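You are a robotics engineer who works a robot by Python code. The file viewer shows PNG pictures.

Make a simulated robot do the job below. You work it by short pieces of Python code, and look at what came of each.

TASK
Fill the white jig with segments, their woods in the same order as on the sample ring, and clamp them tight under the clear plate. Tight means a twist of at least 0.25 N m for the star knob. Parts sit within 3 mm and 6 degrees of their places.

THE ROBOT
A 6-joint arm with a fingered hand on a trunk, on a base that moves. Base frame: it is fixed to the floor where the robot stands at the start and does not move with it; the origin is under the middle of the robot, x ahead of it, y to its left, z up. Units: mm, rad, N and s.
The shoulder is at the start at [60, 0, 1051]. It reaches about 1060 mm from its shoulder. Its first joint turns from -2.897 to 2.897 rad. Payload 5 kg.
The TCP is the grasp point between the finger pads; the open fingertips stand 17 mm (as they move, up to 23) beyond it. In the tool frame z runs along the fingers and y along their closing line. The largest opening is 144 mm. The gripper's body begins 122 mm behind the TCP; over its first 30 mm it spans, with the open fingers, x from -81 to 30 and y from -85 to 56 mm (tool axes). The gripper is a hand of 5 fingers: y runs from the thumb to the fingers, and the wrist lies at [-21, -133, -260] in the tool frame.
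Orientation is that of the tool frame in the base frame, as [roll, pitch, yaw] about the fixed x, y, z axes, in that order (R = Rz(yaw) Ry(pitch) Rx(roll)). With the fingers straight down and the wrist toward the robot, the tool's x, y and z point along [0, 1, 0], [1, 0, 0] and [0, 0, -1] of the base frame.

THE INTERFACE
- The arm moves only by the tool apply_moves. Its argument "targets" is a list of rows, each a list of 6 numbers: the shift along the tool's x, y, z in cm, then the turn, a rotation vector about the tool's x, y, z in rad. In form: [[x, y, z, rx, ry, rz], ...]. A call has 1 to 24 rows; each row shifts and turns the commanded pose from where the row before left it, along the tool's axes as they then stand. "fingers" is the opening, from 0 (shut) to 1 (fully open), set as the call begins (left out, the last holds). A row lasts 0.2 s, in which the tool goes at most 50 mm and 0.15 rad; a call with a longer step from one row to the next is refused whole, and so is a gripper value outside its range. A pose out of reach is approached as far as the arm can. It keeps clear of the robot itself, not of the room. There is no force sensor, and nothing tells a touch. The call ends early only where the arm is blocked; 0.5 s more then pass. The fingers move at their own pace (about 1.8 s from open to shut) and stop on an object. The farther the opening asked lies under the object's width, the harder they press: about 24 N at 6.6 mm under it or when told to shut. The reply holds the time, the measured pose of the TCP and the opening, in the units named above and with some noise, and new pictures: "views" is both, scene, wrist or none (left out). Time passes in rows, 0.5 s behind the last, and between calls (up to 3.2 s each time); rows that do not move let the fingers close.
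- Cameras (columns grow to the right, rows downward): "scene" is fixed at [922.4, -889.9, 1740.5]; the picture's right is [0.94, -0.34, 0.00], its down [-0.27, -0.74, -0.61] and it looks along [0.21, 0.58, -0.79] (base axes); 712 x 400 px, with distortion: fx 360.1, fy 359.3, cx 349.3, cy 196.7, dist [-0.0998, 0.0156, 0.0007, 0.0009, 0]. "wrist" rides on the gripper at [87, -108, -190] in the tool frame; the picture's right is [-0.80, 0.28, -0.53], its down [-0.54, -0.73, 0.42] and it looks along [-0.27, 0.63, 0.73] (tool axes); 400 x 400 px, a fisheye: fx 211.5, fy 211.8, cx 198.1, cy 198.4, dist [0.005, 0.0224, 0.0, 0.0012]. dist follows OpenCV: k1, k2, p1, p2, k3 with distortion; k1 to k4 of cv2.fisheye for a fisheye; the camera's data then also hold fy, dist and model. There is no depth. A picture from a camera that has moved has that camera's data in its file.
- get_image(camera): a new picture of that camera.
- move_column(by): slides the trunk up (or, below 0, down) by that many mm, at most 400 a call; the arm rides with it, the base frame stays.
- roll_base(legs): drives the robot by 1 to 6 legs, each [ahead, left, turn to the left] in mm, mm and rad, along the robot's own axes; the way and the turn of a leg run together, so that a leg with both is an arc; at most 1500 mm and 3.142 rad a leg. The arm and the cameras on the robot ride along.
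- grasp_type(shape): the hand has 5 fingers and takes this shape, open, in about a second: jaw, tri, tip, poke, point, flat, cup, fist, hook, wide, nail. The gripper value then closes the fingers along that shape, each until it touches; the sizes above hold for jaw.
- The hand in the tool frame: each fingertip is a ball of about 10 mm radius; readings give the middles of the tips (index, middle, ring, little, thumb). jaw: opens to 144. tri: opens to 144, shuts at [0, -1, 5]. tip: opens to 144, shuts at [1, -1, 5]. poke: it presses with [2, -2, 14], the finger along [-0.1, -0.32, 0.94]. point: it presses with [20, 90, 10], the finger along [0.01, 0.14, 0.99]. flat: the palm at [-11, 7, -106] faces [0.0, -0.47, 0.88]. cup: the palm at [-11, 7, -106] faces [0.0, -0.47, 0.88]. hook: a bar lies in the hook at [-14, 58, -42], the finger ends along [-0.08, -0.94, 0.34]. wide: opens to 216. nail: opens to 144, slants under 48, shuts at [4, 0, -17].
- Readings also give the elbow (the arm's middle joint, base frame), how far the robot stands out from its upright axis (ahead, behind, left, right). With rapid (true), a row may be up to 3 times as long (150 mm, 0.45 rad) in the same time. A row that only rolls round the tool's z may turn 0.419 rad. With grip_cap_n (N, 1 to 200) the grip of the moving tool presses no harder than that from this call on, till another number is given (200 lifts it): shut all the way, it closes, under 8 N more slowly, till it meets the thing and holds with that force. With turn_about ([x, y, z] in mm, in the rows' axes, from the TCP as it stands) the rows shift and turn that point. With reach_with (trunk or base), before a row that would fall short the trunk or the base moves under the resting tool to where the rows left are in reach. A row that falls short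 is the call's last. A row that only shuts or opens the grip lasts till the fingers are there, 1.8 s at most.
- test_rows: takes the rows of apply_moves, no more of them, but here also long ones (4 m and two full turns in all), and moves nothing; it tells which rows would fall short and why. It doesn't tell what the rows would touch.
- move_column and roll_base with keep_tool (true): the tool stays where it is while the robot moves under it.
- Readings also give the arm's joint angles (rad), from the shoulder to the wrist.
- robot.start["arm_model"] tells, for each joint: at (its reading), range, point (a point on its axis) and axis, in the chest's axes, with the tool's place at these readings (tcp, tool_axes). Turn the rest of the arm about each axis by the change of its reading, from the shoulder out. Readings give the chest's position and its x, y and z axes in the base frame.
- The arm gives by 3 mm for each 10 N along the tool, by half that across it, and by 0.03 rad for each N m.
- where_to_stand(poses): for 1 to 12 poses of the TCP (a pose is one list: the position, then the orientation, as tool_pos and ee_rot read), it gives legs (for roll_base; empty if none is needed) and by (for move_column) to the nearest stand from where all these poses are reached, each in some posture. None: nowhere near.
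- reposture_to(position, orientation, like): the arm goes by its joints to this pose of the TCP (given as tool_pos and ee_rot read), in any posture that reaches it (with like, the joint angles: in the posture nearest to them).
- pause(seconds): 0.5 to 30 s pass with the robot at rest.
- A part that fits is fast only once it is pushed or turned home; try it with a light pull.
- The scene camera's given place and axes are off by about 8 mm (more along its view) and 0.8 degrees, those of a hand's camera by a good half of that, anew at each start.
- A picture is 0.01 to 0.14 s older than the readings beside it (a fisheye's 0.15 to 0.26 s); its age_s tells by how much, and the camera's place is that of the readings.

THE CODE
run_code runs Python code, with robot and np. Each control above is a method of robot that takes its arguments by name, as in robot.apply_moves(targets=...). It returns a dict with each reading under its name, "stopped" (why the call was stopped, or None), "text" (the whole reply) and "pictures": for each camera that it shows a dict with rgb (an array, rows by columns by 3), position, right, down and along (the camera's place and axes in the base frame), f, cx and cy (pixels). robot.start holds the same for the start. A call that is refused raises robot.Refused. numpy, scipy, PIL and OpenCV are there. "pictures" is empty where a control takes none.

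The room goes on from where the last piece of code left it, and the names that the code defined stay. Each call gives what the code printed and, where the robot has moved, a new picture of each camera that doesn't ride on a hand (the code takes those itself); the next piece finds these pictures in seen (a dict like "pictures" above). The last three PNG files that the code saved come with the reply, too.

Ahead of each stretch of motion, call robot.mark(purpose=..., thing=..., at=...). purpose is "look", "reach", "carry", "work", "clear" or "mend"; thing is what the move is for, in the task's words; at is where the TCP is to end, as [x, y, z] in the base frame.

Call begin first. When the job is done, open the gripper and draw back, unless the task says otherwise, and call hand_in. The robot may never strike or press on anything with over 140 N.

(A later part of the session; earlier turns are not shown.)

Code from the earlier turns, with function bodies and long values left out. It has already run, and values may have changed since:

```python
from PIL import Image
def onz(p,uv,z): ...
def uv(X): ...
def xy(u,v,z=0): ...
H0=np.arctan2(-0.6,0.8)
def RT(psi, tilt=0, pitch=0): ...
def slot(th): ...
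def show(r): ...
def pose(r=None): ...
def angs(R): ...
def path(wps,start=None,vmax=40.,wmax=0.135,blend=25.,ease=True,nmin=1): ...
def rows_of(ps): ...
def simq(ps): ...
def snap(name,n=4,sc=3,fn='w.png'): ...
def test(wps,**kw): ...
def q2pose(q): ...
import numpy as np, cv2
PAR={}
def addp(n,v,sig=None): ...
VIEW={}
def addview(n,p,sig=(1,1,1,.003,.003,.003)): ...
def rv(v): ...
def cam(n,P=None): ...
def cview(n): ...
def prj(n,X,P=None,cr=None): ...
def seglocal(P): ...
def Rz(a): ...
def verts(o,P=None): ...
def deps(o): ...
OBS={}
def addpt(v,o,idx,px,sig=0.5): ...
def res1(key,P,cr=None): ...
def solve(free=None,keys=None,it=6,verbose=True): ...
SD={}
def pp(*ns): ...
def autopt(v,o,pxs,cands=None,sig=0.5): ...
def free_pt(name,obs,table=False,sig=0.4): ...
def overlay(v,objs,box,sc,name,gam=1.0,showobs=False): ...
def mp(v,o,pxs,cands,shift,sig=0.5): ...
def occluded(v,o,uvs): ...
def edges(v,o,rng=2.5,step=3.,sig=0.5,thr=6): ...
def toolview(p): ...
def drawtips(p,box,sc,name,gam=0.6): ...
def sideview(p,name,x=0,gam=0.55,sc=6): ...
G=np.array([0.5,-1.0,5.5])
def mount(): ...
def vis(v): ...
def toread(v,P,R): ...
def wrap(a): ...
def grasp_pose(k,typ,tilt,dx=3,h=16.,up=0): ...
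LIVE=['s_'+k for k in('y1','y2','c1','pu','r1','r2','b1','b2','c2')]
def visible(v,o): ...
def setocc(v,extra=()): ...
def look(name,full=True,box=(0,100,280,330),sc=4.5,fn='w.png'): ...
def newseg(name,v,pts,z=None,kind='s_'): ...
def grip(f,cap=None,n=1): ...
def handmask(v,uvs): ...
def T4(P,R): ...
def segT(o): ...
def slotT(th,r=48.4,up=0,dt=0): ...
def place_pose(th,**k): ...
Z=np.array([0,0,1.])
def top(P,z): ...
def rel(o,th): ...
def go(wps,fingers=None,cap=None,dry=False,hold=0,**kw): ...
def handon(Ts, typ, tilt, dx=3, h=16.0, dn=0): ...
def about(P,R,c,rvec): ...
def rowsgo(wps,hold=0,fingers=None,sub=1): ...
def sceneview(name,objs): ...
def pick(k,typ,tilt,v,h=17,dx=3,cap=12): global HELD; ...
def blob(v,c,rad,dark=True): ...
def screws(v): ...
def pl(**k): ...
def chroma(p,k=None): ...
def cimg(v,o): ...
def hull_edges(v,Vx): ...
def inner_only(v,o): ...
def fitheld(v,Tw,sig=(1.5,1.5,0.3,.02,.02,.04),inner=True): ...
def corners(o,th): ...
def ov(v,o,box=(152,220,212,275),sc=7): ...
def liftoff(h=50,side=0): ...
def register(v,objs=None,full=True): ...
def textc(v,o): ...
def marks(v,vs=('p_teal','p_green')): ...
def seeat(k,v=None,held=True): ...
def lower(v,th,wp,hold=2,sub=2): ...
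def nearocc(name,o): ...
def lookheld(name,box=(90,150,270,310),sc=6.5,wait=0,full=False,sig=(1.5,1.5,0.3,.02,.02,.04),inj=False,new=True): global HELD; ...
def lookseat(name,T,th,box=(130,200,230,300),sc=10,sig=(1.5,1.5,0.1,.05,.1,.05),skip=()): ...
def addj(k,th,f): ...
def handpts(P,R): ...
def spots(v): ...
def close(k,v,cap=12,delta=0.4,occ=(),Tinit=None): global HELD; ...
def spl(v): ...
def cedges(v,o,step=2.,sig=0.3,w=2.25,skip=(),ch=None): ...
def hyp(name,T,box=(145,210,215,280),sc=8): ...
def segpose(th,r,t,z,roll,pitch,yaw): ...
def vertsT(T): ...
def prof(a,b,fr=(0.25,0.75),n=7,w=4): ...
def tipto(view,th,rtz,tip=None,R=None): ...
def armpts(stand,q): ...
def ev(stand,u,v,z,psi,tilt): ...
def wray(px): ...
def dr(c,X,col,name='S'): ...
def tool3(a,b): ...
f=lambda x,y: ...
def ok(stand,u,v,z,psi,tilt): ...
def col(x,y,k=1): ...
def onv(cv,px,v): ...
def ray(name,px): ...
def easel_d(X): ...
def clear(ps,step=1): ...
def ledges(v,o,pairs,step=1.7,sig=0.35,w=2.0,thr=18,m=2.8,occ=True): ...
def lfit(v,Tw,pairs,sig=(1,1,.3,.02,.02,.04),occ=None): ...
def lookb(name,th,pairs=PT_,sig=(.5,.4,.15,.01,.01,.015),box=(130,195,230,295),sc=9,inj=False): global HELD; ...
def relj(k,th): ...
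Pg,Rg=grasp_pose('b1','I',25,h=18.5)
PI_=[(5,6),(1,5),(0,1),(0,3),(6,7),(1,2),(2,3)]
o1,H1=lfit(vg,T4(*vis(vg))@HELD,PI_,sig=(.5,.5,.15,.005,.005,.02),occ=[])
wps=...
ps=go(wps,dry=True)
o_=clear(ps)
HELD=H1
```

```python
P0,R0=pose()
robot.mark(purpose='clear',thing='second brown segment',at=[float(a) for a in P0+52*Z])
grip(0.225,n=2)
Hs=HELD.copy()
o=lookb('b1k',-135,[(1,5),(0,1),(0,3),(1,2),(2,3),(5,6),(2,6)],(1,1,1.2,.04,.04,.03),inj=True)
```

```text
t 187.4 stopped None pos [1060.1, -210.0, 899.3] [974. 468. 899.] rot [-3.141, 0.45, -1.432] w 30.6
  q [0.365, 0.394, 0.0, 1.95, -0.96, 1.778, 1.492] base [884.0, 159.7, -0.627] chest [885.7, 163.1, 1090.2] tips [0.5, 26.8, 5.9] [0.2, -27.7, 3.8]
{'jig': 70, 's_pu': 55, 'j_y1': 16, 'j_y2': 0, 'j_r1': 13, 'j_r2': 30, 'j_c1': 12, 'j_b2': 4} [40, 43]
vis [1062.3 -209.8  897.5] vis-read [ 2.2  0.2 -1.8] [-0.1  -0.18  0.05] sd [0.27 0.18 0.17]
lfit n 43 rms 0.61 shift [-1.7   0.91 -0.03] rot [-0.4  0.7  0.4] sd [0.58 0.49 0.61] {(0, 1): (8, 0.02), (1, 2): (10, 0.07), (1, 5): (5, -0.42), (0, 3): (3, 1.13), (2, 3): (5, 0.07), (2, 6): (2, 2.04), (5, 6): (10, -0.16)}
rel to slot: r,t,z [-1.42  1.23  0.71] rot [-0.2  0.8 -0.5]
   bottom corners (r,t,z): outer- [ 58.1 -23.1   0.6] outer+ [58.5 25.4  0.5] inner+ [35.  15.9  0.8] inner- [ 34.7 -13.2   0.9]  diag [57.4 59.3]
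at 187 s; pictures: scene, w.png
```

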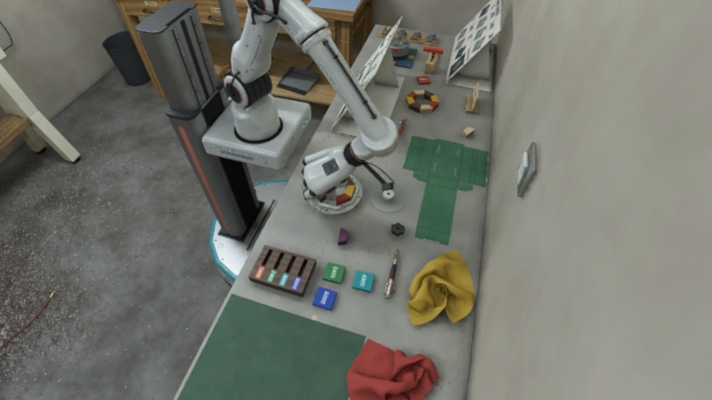

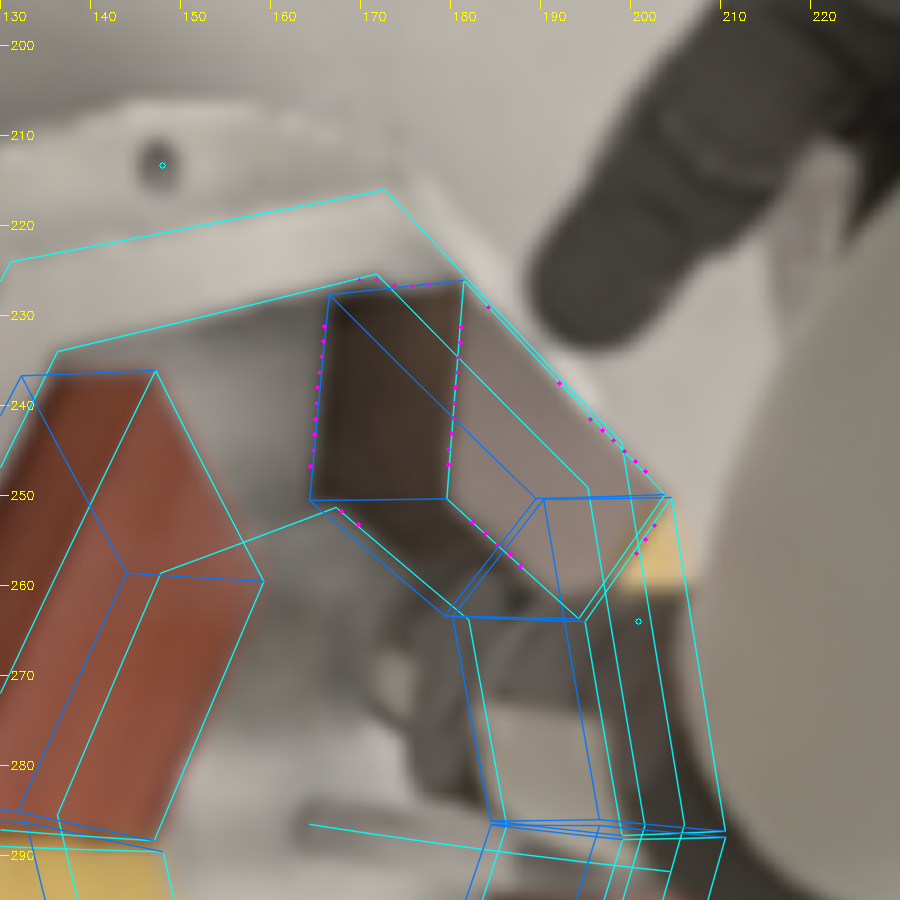

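```python
o,_=lfit('b1k',slotT(-135,r=47.5,dt=0.5),[(1,5),(0,1),(1,2),(2,3),(5,6)],(1,1,.05,.002,.002,.03),occ=[]);rel(o,-135);addj('b1',-135,o)
for n,px in[('easel2 foot',(215.5,124)),('sign foot',(222,173)),('sign foot2',(226,155))]: print(n,uv(onz(cview('mid1'),px,863)[0]))
cs=cview('S')
for n,px in[('easel2 foot',(446,83)),('easel2 back',(490,91)),('sign',(465,111)),('sign',(478,113)),('sign',(466,94)),('back edge',(489,130)),('back edge',(487,170)),('back edge',(485,200))]: print(n,uv(onz(cs,px,861)[0]))
print(PAR['s_c2'],SD['s_c2'],uv(np.r_[PAR['s_c2'][:2],0]),wrap(np.degrees(PAR['s_c2'][2]-H0)))
Pg,Rg=grasp_pose('c2','I',17,h=18.5,up=45,dx=2);P0,R0=pose()
xs=R0[:,0]*[1,1,0]
wps=[(P0+52*Z+4*xs,R0),(xy(1010,500,985),RT(-126,24)),(xy(1190,650,1030),RT(-85,20)),(xy(1300,850,1020),RT(-45,17)),(Pg+xy(-25,-8,22),Rg),(Pg+xy(-12,0,0),Rg)]
ps=go(wps,dry=True);o_=clear(ps);print(o_.round(0).T)
```

```text
lfit n 38 rms 0.35 shift [-0.16  0.28  0.  ] rot [ 0.   0.  -0.3] sd [0.13 0.15 0.05] {(0, 1): (8, 0.05), (1, 2): (10, 0.28), (1, 5): (5, -0.26), (2, 3): (5, 0.04), (5, 6): (10, -0.16)}
rel to slot: r,t,z [-0.66  0.78  0.  ] rot [ 0.   0.  -0.3]
Traceback (most recent call last):
  File "code130", line 2, in <module>
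    for n,px in[('easel2 foot',(215.5,124)),('sign foot',(222,173)),('sign foot2',(226,155))]: print(n,uv(onz(cview('mid1'),px,863)[0]))
                                                                                                          ~~~^^^^^^^^^^^^^^^^^^^^^^
  File "code2", line 34, in onz
    d=ray(p,uv);t=(z-p['position'][2])/d[:,2];return p['position']+d*t[:,None]
  File "code107", line 7, in ray
    cv=cview(name);c0=np.array(cv['position'])
TypeError: unhashable type: 'dict'
at 187 s; pictures: none, as the robot has not moved
```

```python
nray=ray
def ray(p,uv_):
    q=np.array(uv_,float).reshape(-1,1,2);K=np.array([[p['f'],0,p['cx']],[0,p.get('fy',p['f']),p['cy']],[0,0,1.]]);D=np.array(p['dist'],float)
    n=(cv2.fisheye.undistortPoints(q,K,D) if p['model']=='fisheye' else cv2.undistortPoints(q,K,D)).reshape(-1,2)
    d=np.array(p['along'])+n[:,:1]*np.array(p['right'])+n[:,1:]*np.array(p['down']);return d/np.linalg.norm(d,axis=1,keepdims=True)
print(uv(onz(cview('mid1'),(118,176),862)[0]),prj('S',onz(cview('S'),(446,83),861)),prj('mid1',onz(cview('mid1'),(50,300),861)))
for n,px in[('easel2 foot',(215.5,124)),('sign foot',(222,173)),('sign foot2',(226,155))]: print(n,uv(onz(cview('mid1'),px,863)[0]))
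cs=cview('S')
for n,px in[('easel2 foot',(446,83)),('easel2 back',(490,91)),('sign',(465,111)),('sign',(478,113)),('sign',(466,94)),('back edge',(489,130)),('back edge',(487,170)),('back edge',(485,200))]: print(n,uv(onz(cs,px,861)[0]))
print(PAR['s_c2'],SD['s_c2'],uv(np.r_[PAR['s_c2'][:2],0]),wrap(np.degrees(PAR['s_c2'][2]-H0)))
Pg,Rg=grasp_pose('c2','I',17,h=18.5,up=45,dx=2);P0,R0=pose()
xs=R0[:,0]*[1,1,0]
wps=[(P0+52*Z+4*xs,R0),(xy(1010,500,985),RT(-126,24)),(xy(1190,650,1030),RT(-85,20)),(xy(1300,850,1020),RT(-45,17)),(Pg+xy(-25,-8,22),Rg),(Pg+xy(-12,0,0),Rg)]
ps=go(wps,dry=True);o_=clear(ps);print(o_.round(0).T)
```

```text
[1084.  783.  862.] [[445.99999993  83.00000009]] [[ 50. 300.]]
easel2 foot [1248. 1220.  863.]
sign foot [1353. 1071.  863.]
sign foot2 [1348. 1161.  863.]
easel2 foot [1254. 1219.  861.]
easel2 back [1438. 1226.  861.]
sign [1351. 1054.  861.]
sign [1402. 1059.  861.]
sign [1344. 1169.  861.]
back edge [1450.  971.  861.]
back edge [1458.  761.  861.]
back edge [1461.  629.  861.]
[ 1.64824527e+03 -8.64685188e+01 -1.19912454e+00] [1.00338215 0.68197685 0.01198946] [1370.  920.    0.] -31.83487738002492
rows 20 ikerr 0.0 max dq [0.09 0.07 0.07 0.05 0.1  0.08] qend [-0.54  0.95  0.92 -1.18  1.54  0.78] reach ok
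min clearances arm/easel, hand/easel, wall, lowest hand z [ 83. 154.  24. 930.] at [20  8 20  0] qmin [-0.54  0.28  0.92 -1.26  1.53  0.78] qmax [ 0.37  0.95  1.95 -0.96  2.02  1.49]
[[ 223.  228.  233.  215.  191.  170.  157.  152.  152.  159.  166.  167.
   164.  162.  158.  154.  143.  126.  107.   92.   83.]
 [ 265.  266.  260.  235.  210.  188.  170.  159.  154.  155.  156.  157.
   162.  172.  183.  194.  205.  215.  228.  241.  248.]
 [ 280.  279.  274.  254.  231.  206.  184.  163.  145.  130.  121.  119.
   119.  121.  111.   93.   75.   58.   42.   30.   24.]
 [ 930.  949.  985. 1009. 1022. 1030. 1037. 1045. 1052. 1060. 1064. 1063.
  1061. 1060. 1059. 1057. 1046. 1021.  996.  977.  966.]]
at 187 s; pictures: scene
```

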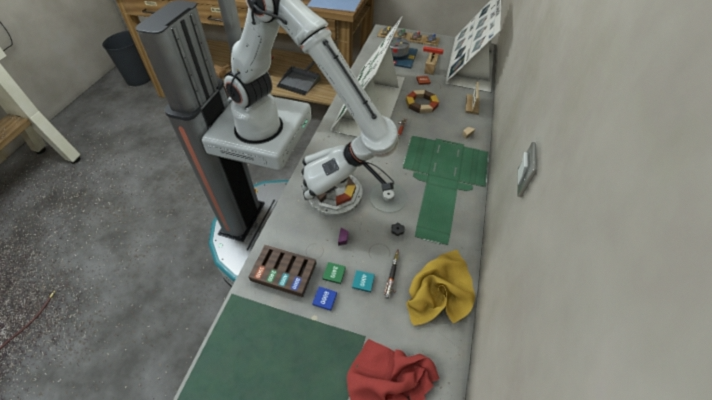

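```python
def grid_on(name,box,sc,us,z=860.4,gam=0.7,vs=(700,1200)):
    p=VIEW[name];a=p['rgb'][box[1]:box[3],box[0]:box[2]].astype(np.float32)
    a=cv2.resize(a,None,fx=sc,fy=sc,interpolation=cv2.INTER_CUBIC);a=np.ascontiguousarray((255*(np.clip(a,0,255)/np.percentile(a,99.5)).clip(0,1)**gam).astype(np.uint8))
    for u_,c_ in zip(us,[(255,0,0),(0,255,0),(0,128,255),(255,255,0)]):
        q=(prj(name,np.array([xy(u_,v_,z) for v_ in np.arange(vs[0],vs[1],20)]))+.5-np.array(box[:2]))*sc
        for k in q: cv2.circle(a,tuple(np.int32(k)),2,c_,-1)
    return a
Image.fromarray(grid_on('b2a',(180,270,320,400),8,[1440,1455,1470,1485],gam=1.0)).save('h.png')
Image.fromarray(grid_on('S',(440,60,540,260),6,[1440,1455,1470,1485],gam=1.0,vs=(300,1300))).save('c.png')
```

```text
at 187 s; pictures: h.png, c.png
```

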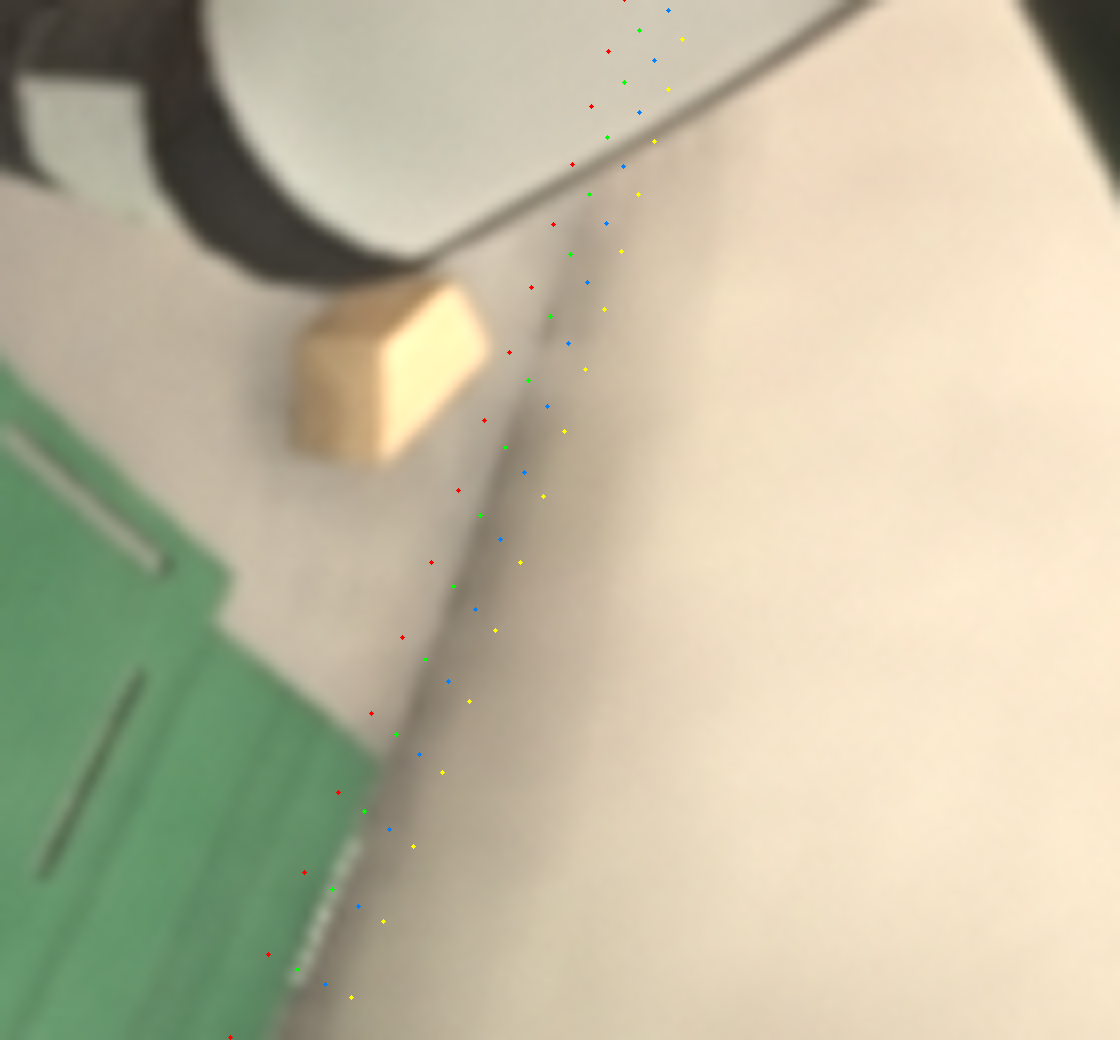

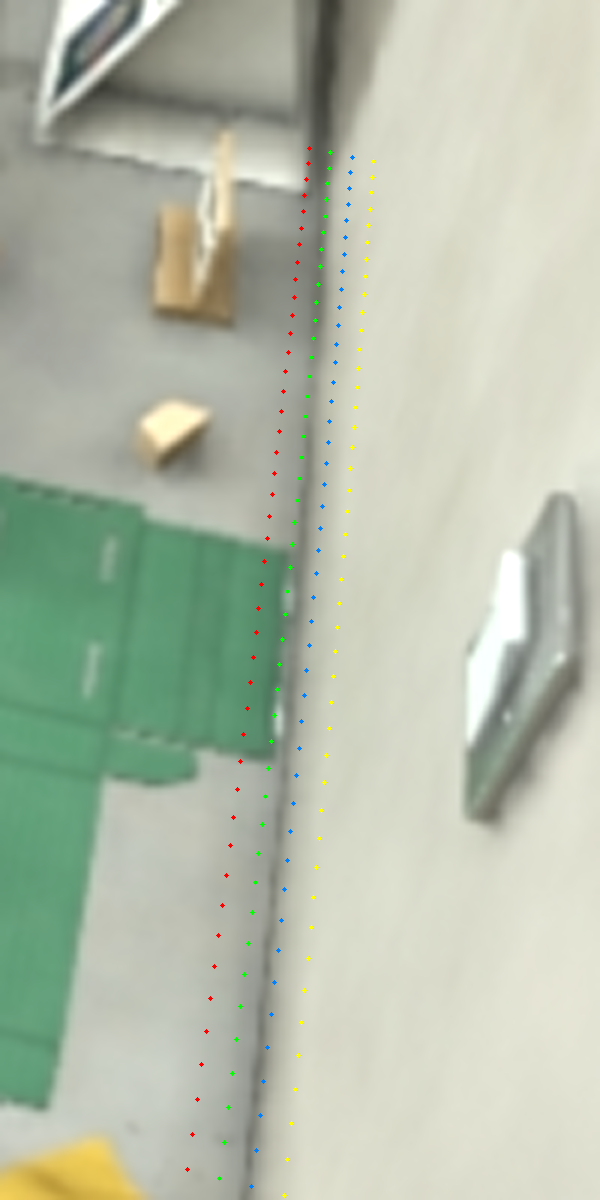

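```python
Pg,Rg=grasp_pose('c2','I',10,h=18.5,up=35,dx=5.5);P0,R0=pose()
robot.mark(purpose='reach',thing='second cream segment',at=[float(a) for a in Pg-35*Z])
wps=[(P0+52*Z+4*xs,R0),(xy(1010,500,985),RT(-126,24)),(xy(1190,650,1020),RT(-85,17)),(xy(1300,850,1000),RT(-45,11)),(Pg+xy(-25,-8,22),Rg),(Pg+xy(-7,0,0),Rg)]
ps=path(wps);o_=clear(ps);assert o_[:,:2].min()>45 and o_[:,2].min()>20
go(wps,fingers=0.29,hold=2)
p=look('c2a',box=(60,60,300,320),sc=4.2)
print(PAR['s_c2'],SD['s_c2'],uv(np.r_[PAR['s_c2'][:2],0]),wrap(np.degrees(PAR['s_c2'][2]-H0)))
```

```text
min clearances arm/easel, hand/easel, wall, lowest hand z [ 90. 142.  23. 930.] at [19 10 19  0] qmin [-0.52  0.28  1.07 -1.21  1.33  0.95] qmax [ 0.37  0.87  1.95 -0.96  1.99  1.49]
rows 19 ikerr 0.0 max dq [0.09 0.07 0.07 0.06 0.1  0.08] qend [-0.51  0.87  1.07 -1.1   1.33  0.95] reach ok
t 192.4 stopped None pos [1650.8, -81.9, 918.3] [1370.  925.  918.] rot [3.139, 0.181, 0.371] w 38.5
  q [-0.517, 0.874, 0.0, 1.056, -1.107, 1.347, 0.942] base [884.0, 159.8, -0.627] chest [887.1, 163.5, 1089.5] tips [0.2, 30.9, 6.8] [0.5, -31.5, 3.6]
  err [ 2.2 -0.9 -1.1] [-0.27  0.29 -0.01] angs [-31.85, 10.37, -0.15]
{'jig': 31, 's_c2': 28}
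n 15178 rms 0.373 mad 0.226
vis-read [ 0.6  1.4 -2.8] [-0.04  0.09 -0.16] sd [0.77 0.73 0.69]
[ 1.64893198e+03 -8.62050009e+01 -1.19018165e+00] [0.67844057 0.5810311  0.00758131] [1371.  920.    0.] -31.322487778338882
at 192 s; pictures: scene, w.png
```

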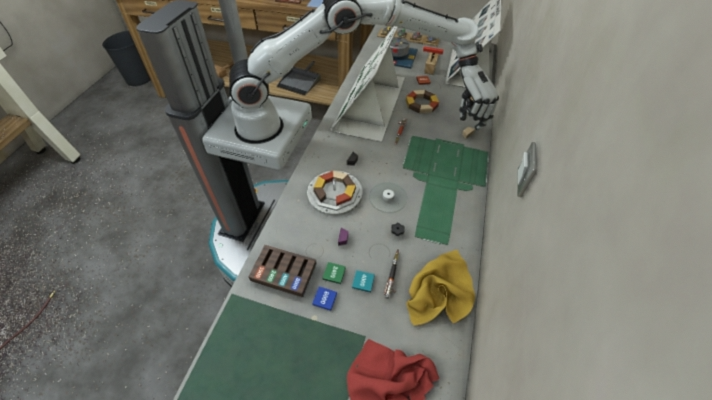

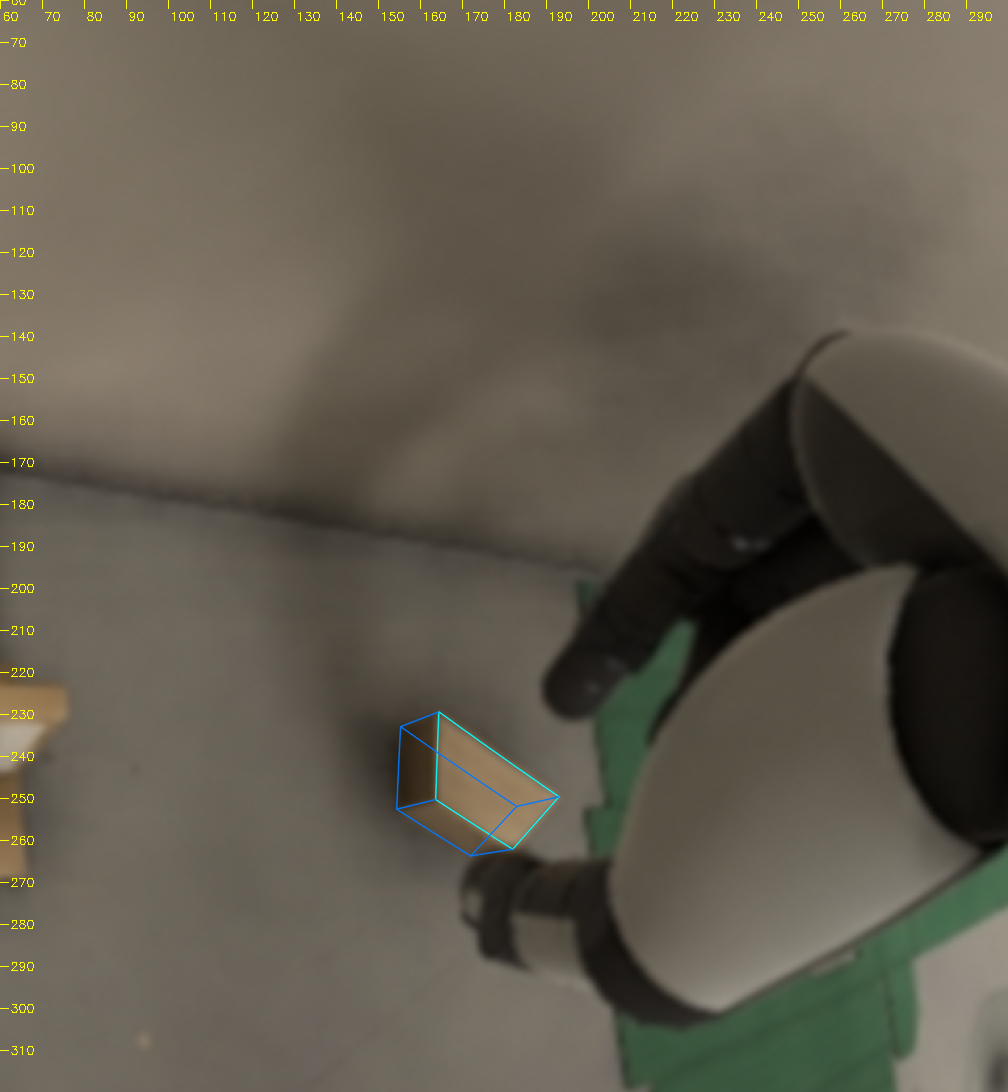

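```python
cv=cview('c2a')
for px in[(70,173.5),(120,182),(170,190.5),(198,196)]: print('edge',uv(onz(cv,px,860.4)[0]))
ims=[robot.get_image(camera='scene')['pictures']['scene']['rgb'].astype(np.float32) for i in range(6)]
img=np.mean(ims,0);box=(440,60,520,150);sc=11
c=cv2.resize(img[box[1]:box[3],box[0]:box[2]],None,fx=sc,fy=sc,interpolation=cv2.INTER_LANCZOS4);c=np.ascontiguousarray((255*(np.clip(c,0,255)/255)**0.7).astype(np.uint8))
for u_,col_ in[(1425,(255,0,0)),(1440,(0,255,0)),(1455,(0,128,255))]:
    dr(c,[xy(u_,930,z) for z in np.arange(930,1070,10)],col_)
Image.fromarray(c).save('c.png')
```

```text
edge [1454. 1046.  860.]
edge [1455.  982.  860.]
edge [1457.  905.  860.]
edge [1456.  850.  860.]
at 192 s; pictures: c.png
```

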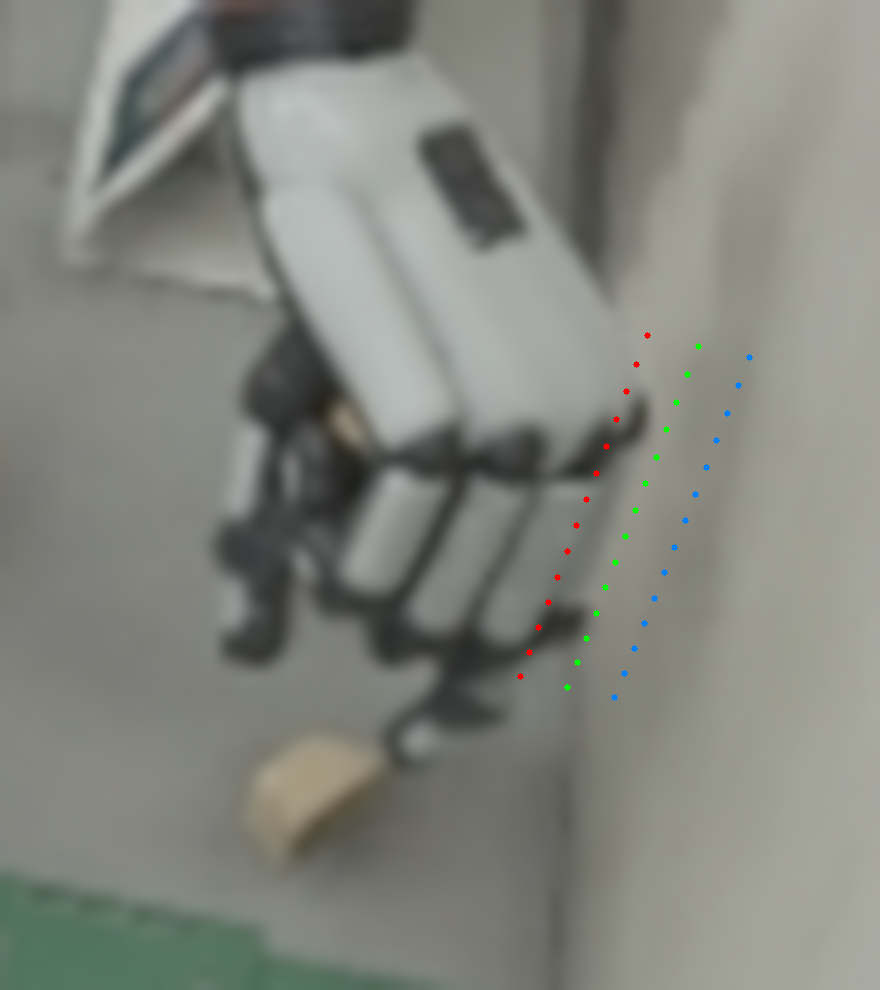

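```python
Pg,Rg=grasp_pose('c2','I',10,h=18.3,dx=5.5)
w=[toread('c2a',Pg+d*Z,Rg) for d in(23,11,4,0)]
rowsgo(w,hold=2)
v=seeat('c2','c2a',held=False)
overlay(v,['s_c2'],(120,190,240,310),7,'w.png',showobs=True,gam=0.55);
```

```text
t 193.7 stopped None pos [1653.0, -85.8, 886.9] [1374.  923.  887.] rot [-3.141, 0.17, 0.384] w 38.5
  q [-0.508, 0.899, 0.0, 1.089, -1.091, 1.264, 1.002] base [884.0, 159.7, -0.627] chest [887.1, 163.5, 1089.5] tips [0.2, 30.9, 6.8] [0.5, -31.5, 3.6]
  err [-1.3  0.5 -0.4] [ 0.09 -0.14  0.03]
{'jig': 30, 's_c2': 26} [] vis-read [ 0.   0.9 -2.4] sd [0.29 0.5  0.59]
G in seg frame [-0.7  3.8 18.3]
at 194 s; pictures: scene, w.png
```

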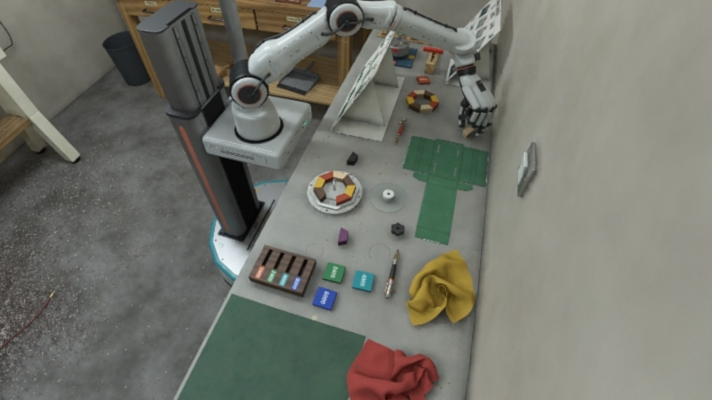

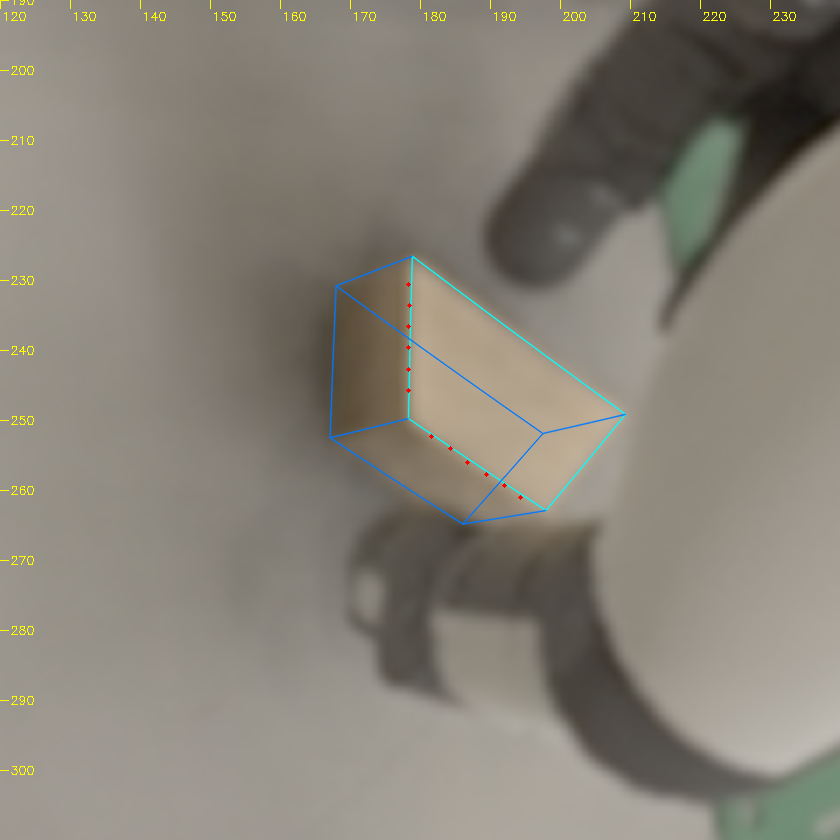

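```python
P0,R0=pose();t_=segT('s_c2')[:3,1];n_=segT('s_c2')[:3,0]
rowsgo([(P0+1.8*t_+0.4*n_,R0)],hold=1,fingers=0.23)
v=seeat('c2',v,held=False)
vg=close('c2',v,occ=[])
```

```text
t 194.6 stopped None pos [1654.9, -84.5, 887.6] [1375.  925.  888.] rot [-3.141, 0.17, 0.384] w 35.6
  q [-0.508, 0.908, 0.0, 1.077, -1.091, 1.269, 0.997] base [884.0, 159.8, -0.627] chest [887.1, 163.5, 1089.5] tips [1.6, 23.6, 4.9] [0.5, -25.7, 2.7]
  err [0.1 1.  0.7] [0. 0. 0.]
{'jig': 29, 's_c2': 11} [] vis-read [ 0.9  1.2 -1.1] sd [0.32 0.58 0.72]
G in seg frame [-1.1  7.  20.3]
t 196.1 stopped None pos [1654.5, -85.6, 887.8] [1375.  924.  888.] rot [-3.141, 0.17, 0.384] w 25.2
  q [-0.508, 0.906, 0.0, 1.075, -1.089, 1.269, 0.997] base [884.0, 159.8, -0.627] chest [887.0, 163.5, 1089.5] tips [0.8, 19.5, 5.0] [0.6, -19.4, 2.9]
held fit n 20 rms 0.27 shift(n,t,z) [-0.28  0.46  0.  ] rot deg [0.2 0.1 1.8] sd [0.19 0.16 0.1 ] [0.4 0.4 0.6]
tips in seg frame [[19.0, 6.4, 20.8], [-19.9, 7.8, 22.8]]
at 196 s; pictures: scene, g.png
```

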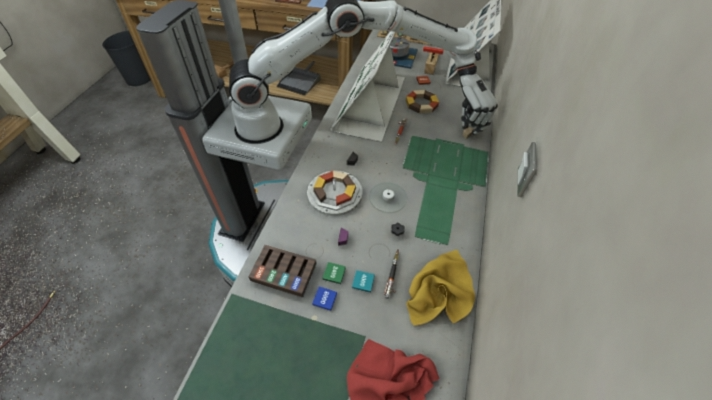

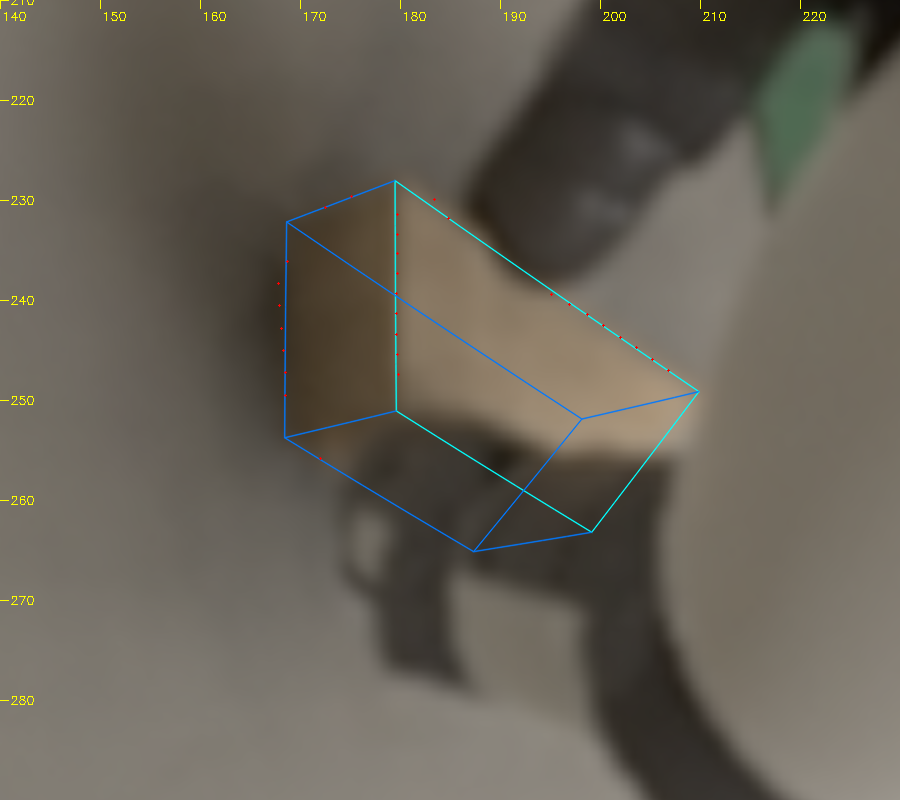

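```python
T_=segT('f_'+vg);PAR['s_c2'][:]=[T_[0,3],T_[1,3],np.arctan2(T_[1,0],T_[0,0])]
addp('s_c3',PAR['s_c2'].copy(),(1.5,1.5,0.05));LIVE.append('s_c3')
robot.mark(purpose='mend',thing='second cream segment',at=[float(a) for a in pose()[0]-2.5*Z])
P0,R0=pose()
rowsgo([(P0,R0),(P0,R0),(P0-2.4*Z-0.8*t_,R0)],hold=2,fingers=0.225)
name='c3a';p=snap(name,n=8,fn=None);addview(name,p,(1.2,1.2,1.0,.002,.002,.002));PAR['v_'+name][:]=PAR['v_c2a']
for it in range(2):
    setocc(name,[]);edges(name,'jig',rng=2.5);edges(name,'s_c3',rng=2.5,step=2);cedges(name,'s_c3');inner_only(name,'s_c3')
    solve(free=['v_'+name,'s_c3'],keys=[k for k in OBS if k[0]==name],it=3,verbose=False)
Pv,Rv=vis(name);print('vis-read',Pv-p['P'],SD['v_'+name][:3],'G in seg',(np.linalg.inv(segT('s_c3'))@T4(Pv,Rv)@np.r_[G,1])[:3].round(1))
overlay(name,['s_c3'],(140,200,230,290),9,'w.png',showobs=True,gam=0.55);
```

```text
t 198.2 stopped None pos [1653.7, -86.2, 885.9] [1375.  923.  886.] rot [-3.141, 0.17, 0.384] w 33.6
  q [-0.508, 0.906, 0.0, 1.084, -1.091, 1.264, 1.004] base [884.0, 159.8, -0.627] chest [887.1, 163.5, 1089.5] tips [0.6, 27.3, 4.8] [0.0, -28.3, 4.9]
  err [-0.1 -0.3  0.5] [0. 0. 0.]
vis-read [ 1.14516485  2.3309202  -2.57131554] [0.94474531 0.90046852 0.6415845 ] G in seg [-1.8  5.4 17.1]
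at 198 s; pictures: scene, w.png
```

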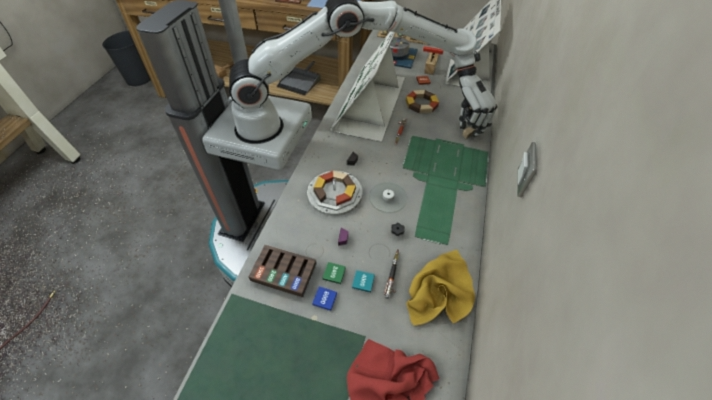

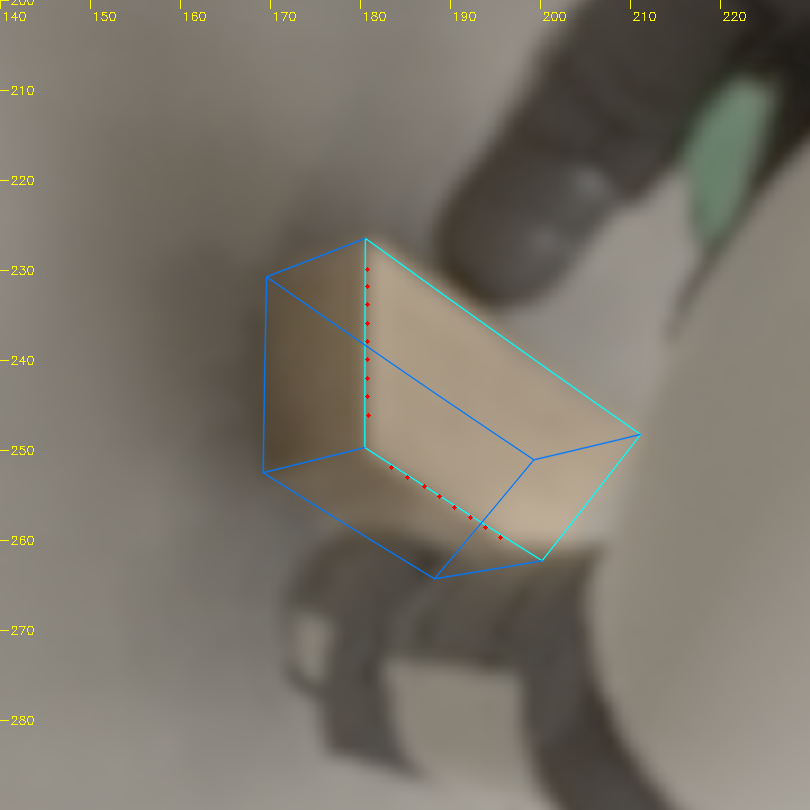

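```python
v='c3a';vg=close('c3',v,occ=[],delta=0.0)
Ph,Rh=toread('b1k',*place_pose(-90,r=51.0,dt=0.9,up=29));P0,R0=pose();print(uv(Ph),angs(Rh))
wps=[(P0+xy(-4,0,22),R0),(xy(1340,895,965),RT(-34,10)),(xy(1200,680,1000),RT(-58,10)),(xy(1060,510,985),RT(-82,10)),(np.r_[Ph[:2]+xy(5,2,0)[:2],968],Rh),(Ph+12*Z,Rh),(Ph,Rh)]
ps=go(wps,dry=True,vmax=38);o_=clear(ps)
for P,R in ps[-7:]:
    T=T4(P,R)@HELD;X=vertsT(T);th=P+R@[0,-21,4];print(uv(P),'seg bottom',X[:,2].min().round(0),'dist stud',np.linalg.norm(T[:2,3]-PAR['jig'][:2]).round(0),'thumb',np.linalg.norm(th[:2]-PAR['jig'][:2]).round(0),th[2].round(0))
```

```text
t 199.7 stopped None pos [1653.7, -86.2, 885.9] [1375.  923.  886.] rot [-3.141, 0.17, 0.384] w 17.8
  q [-0.508, 0.906, 0.0, 1.084, -1.091, 1.264, 1.004] base [884.0, 159.8, -0.627] chest [887.1, 163.5, 1089.5] tips [0.8, 19.4, 6.3] [-0.6, -20.8, 4.4]
held fit n 17 rms 0.29 shift(n,t,z) [-0.37  0.35  0.01] rot deg [0.5 0.3 1.4] sd [0.2  0.17 0.1 ] [0.4 0.4 0.6]
tips in seg frame [[19.6, 4.5, 16.4], [-20.6, 5.2, 18.3]]
[1013.  455.  928.] (np.float64(-91.53), np.float64(10.3), np.float64(-0.29))
rows 20 ikerr 0.0 max dq [0.07 0.09 0.11 0.01 0.06 0.07] qend [ 0.22  0.04  2.29 -1.14  1.21  1.51] reach ok
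min clearances arm/easel, hand/easel, wall, lowest hand z [ 72. 116.  16. 926.] at [ 0 10  0  0] qmin [-0.51 -0.02  1.08 -1.14  1.21  0.96] qmax [ 0.22  0.91  2.29 -1.09  1.36  1.51]
[1110.  571.  990.] seg bottom 968.0 dist stud 115.0 thumb 127.0 986.0
[1087.  543.  988.] seg bottom 965.0 dist stud 82.0 thumb 93.0 984.0
[1064.  515.  985.] seg bottom 962.0 dist stud 52.0 thumb 60.0 981.0
[1042.  487.  978.] seg bottom 955.0 dist stud 36.0 thumb 33.0 974.0
[1021.  462.  964.] seg bottom 941.0 dist stud 47.0 thumb 28.0 960.0
[1014.  456.  941.] seg bottom 918.0 dist stud 52.0 thumb 32.0 937.0
[1013.  455.  928.] seg bottom 905.0 dist stud 52.0 thumb 32.0 924.0
at 200 s; pictures: scene, g.png
```

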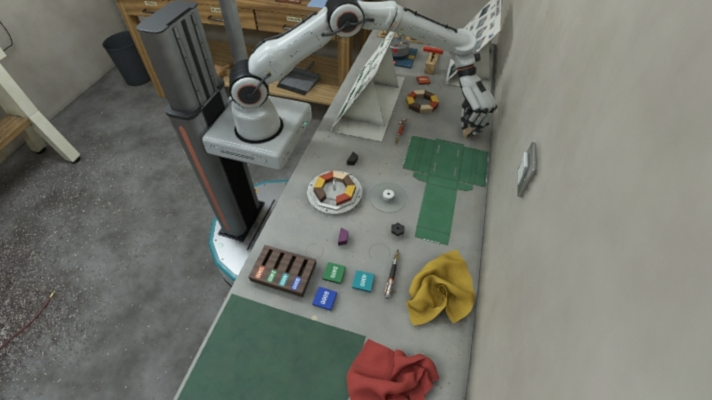

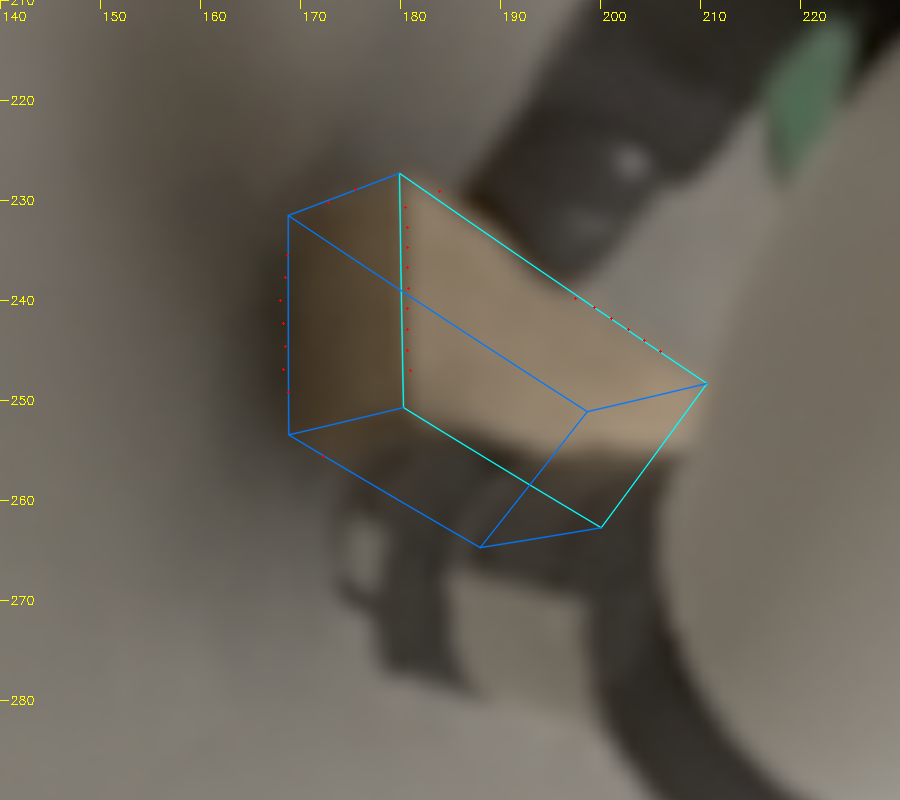

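```python
robot.mark(purpose='carry',thing='second cream segment',at=[float(a) for a in place_pose(-90)[0]])
go(wps,hold=2,vmax=38)
o=lookheld('c2h',sig=(1,1,.4,.02,.02,.04),box=(110,190,230,320),sc=8);rel(o,-90);corners(o,-90)
```

```text
rows 20 ikerr 0.0 max dq [0.07 0.09 0.11 0.01 0.06 0.07] qend [ 0.22  0.04  2.29 -1.14  1.21  1.51] reach ok
t 205.0 stopped None pos [1085.7, -243.0, 926.1] [1014.  457.  926.] rot [3.137, 0.181, -0.671] w 17.8
  q [0.213, 0.047, 0.0, 2.292, -1.141, 1.21, 1.524] base [884.0, 159.7, -0.627] chest [885.6, 162.7, 1090.9] tips [0.8, 19.4, 6.3] [-0.6, -20.8, 4.4]
  err [ 2.2  0.4 -1.9] [0.07 0.04 0.  ] angs [-91.53, 10.37, -0.26]
{'jig': 49, 's_pu': 26, 'j_y1': 18, 'j_y2': 13, 'j_r1': 12, 'j_r2': 20, 'j_c1': 11, 'j_b2': 18, 'j_b1': 1} [40, 41]
vis [1085.7 -242.4  924.8] vis-read [ 0.   0.6 -1.3] [-0.2  -0.05 -0.1 ] sd [0.31 0.3  0.27]
held fit n 17 rms 0.15 shift(n,t,z) [ 0.39 -0.55  0.06] rot deg [ 0.5 -0.2 -0.2] sd [0.34 0.29 0.38] [1.  0.7 0.7]
tips in seg frame [[19.3, 5.2, 16.2], [-20.9, 5.8, 18.3]]
rel to slot: r,t,z [ 2.66 -0.1  27.72] rot [ 0.4 -0.3 -0.4]
   bottom corners (r,t,z): outer- [ 62.2 -24.4  27.6] outer+ [62.5 24.1 27.9] inner+ [39.1 14.6 27.7] inner- [ 38.9 -14.6  27.6]  diag [61.3 61.3]
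at 205 s; pictures: scene, w.png
```

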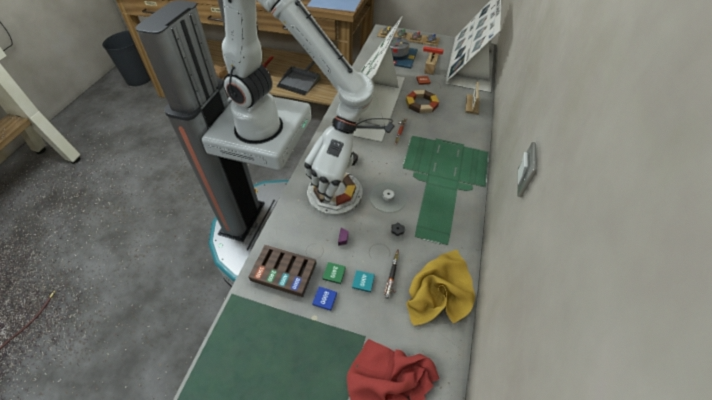

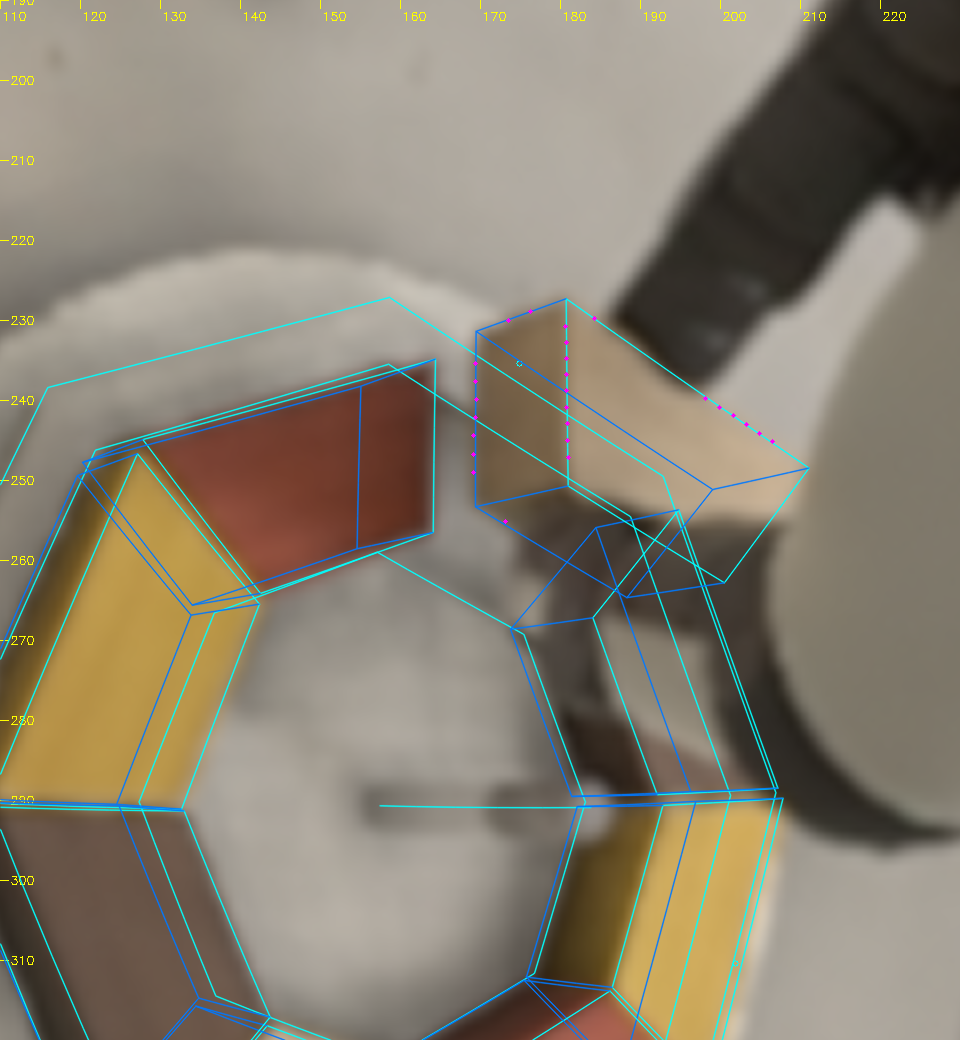

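```python
lower('c2h',-90,[(51.3,0.9,24),(51.1,0.9,18),(50.0,0.9,12.5),(48.9,0.9,9.2)])
o=lookheld('c2i',sig=(.4,.3,.1,.01,.01,.012),box=(130,200,230,310),sc=9);rel(o,-90);corners(o,-90)
```

```text
t 207.1 stopped None pos [1084.8, -242.9, 906.2] [1014.  457.  906.] rot [-3.138, 0.182, -0.662] w 15.2
  q [0.213, 0.086, 0.0, 2.304, -1.143, 1.161, 1.569] base [884.0, 159.8, -0.627] chest [885.6, 162.7, 1090.9] tips [0.5, 18.7, 6.1] [1.0, -20.3, 4.5]
  err [-2.8 -0.6 -1.3] [-0.09 -0.34  0.03]
{'jig': 49, 's_pu': 27, 'j_y1': 20, 'j_y2': 9, 'j_r1': 13, 'j_r2': 13, 'j_c1': 11, 'j_b2': 19, 'j_b1': 0} [40, 41]
vis [1088.  -241.   905.6] vis-read [ 3.2  1.9 -0.6] [-0.08 -0.08 -0.04] sd [0.28 0.27 0.26]
held fit n 7 rms 0.34 shift(n,t,z) [-0.07  0.18 -0.01] rot deg [-0.1 -0.1 -0.4] sd [0.26 0.23 0.1 ] [0.5 0.5 0.6]
tips in seg frame [[18.6, 4.9, 16.4], [-20.3, 7.0, 17.9]]
rel to slot: r,t,z [0.   1.11 8.49] rot [ 0.2  0.1 -0.3]
   bottom corners (r,t,z): outer- [ 59.6 -23.2   8.4] outer+ [59.9 25.3  8.5] inner+ [36.4 15.8  8.6] inner- [ 36.2 -13.4   8.5]  diag [58.5 60.2]
at 207 s; pictures: scene, w.png
```

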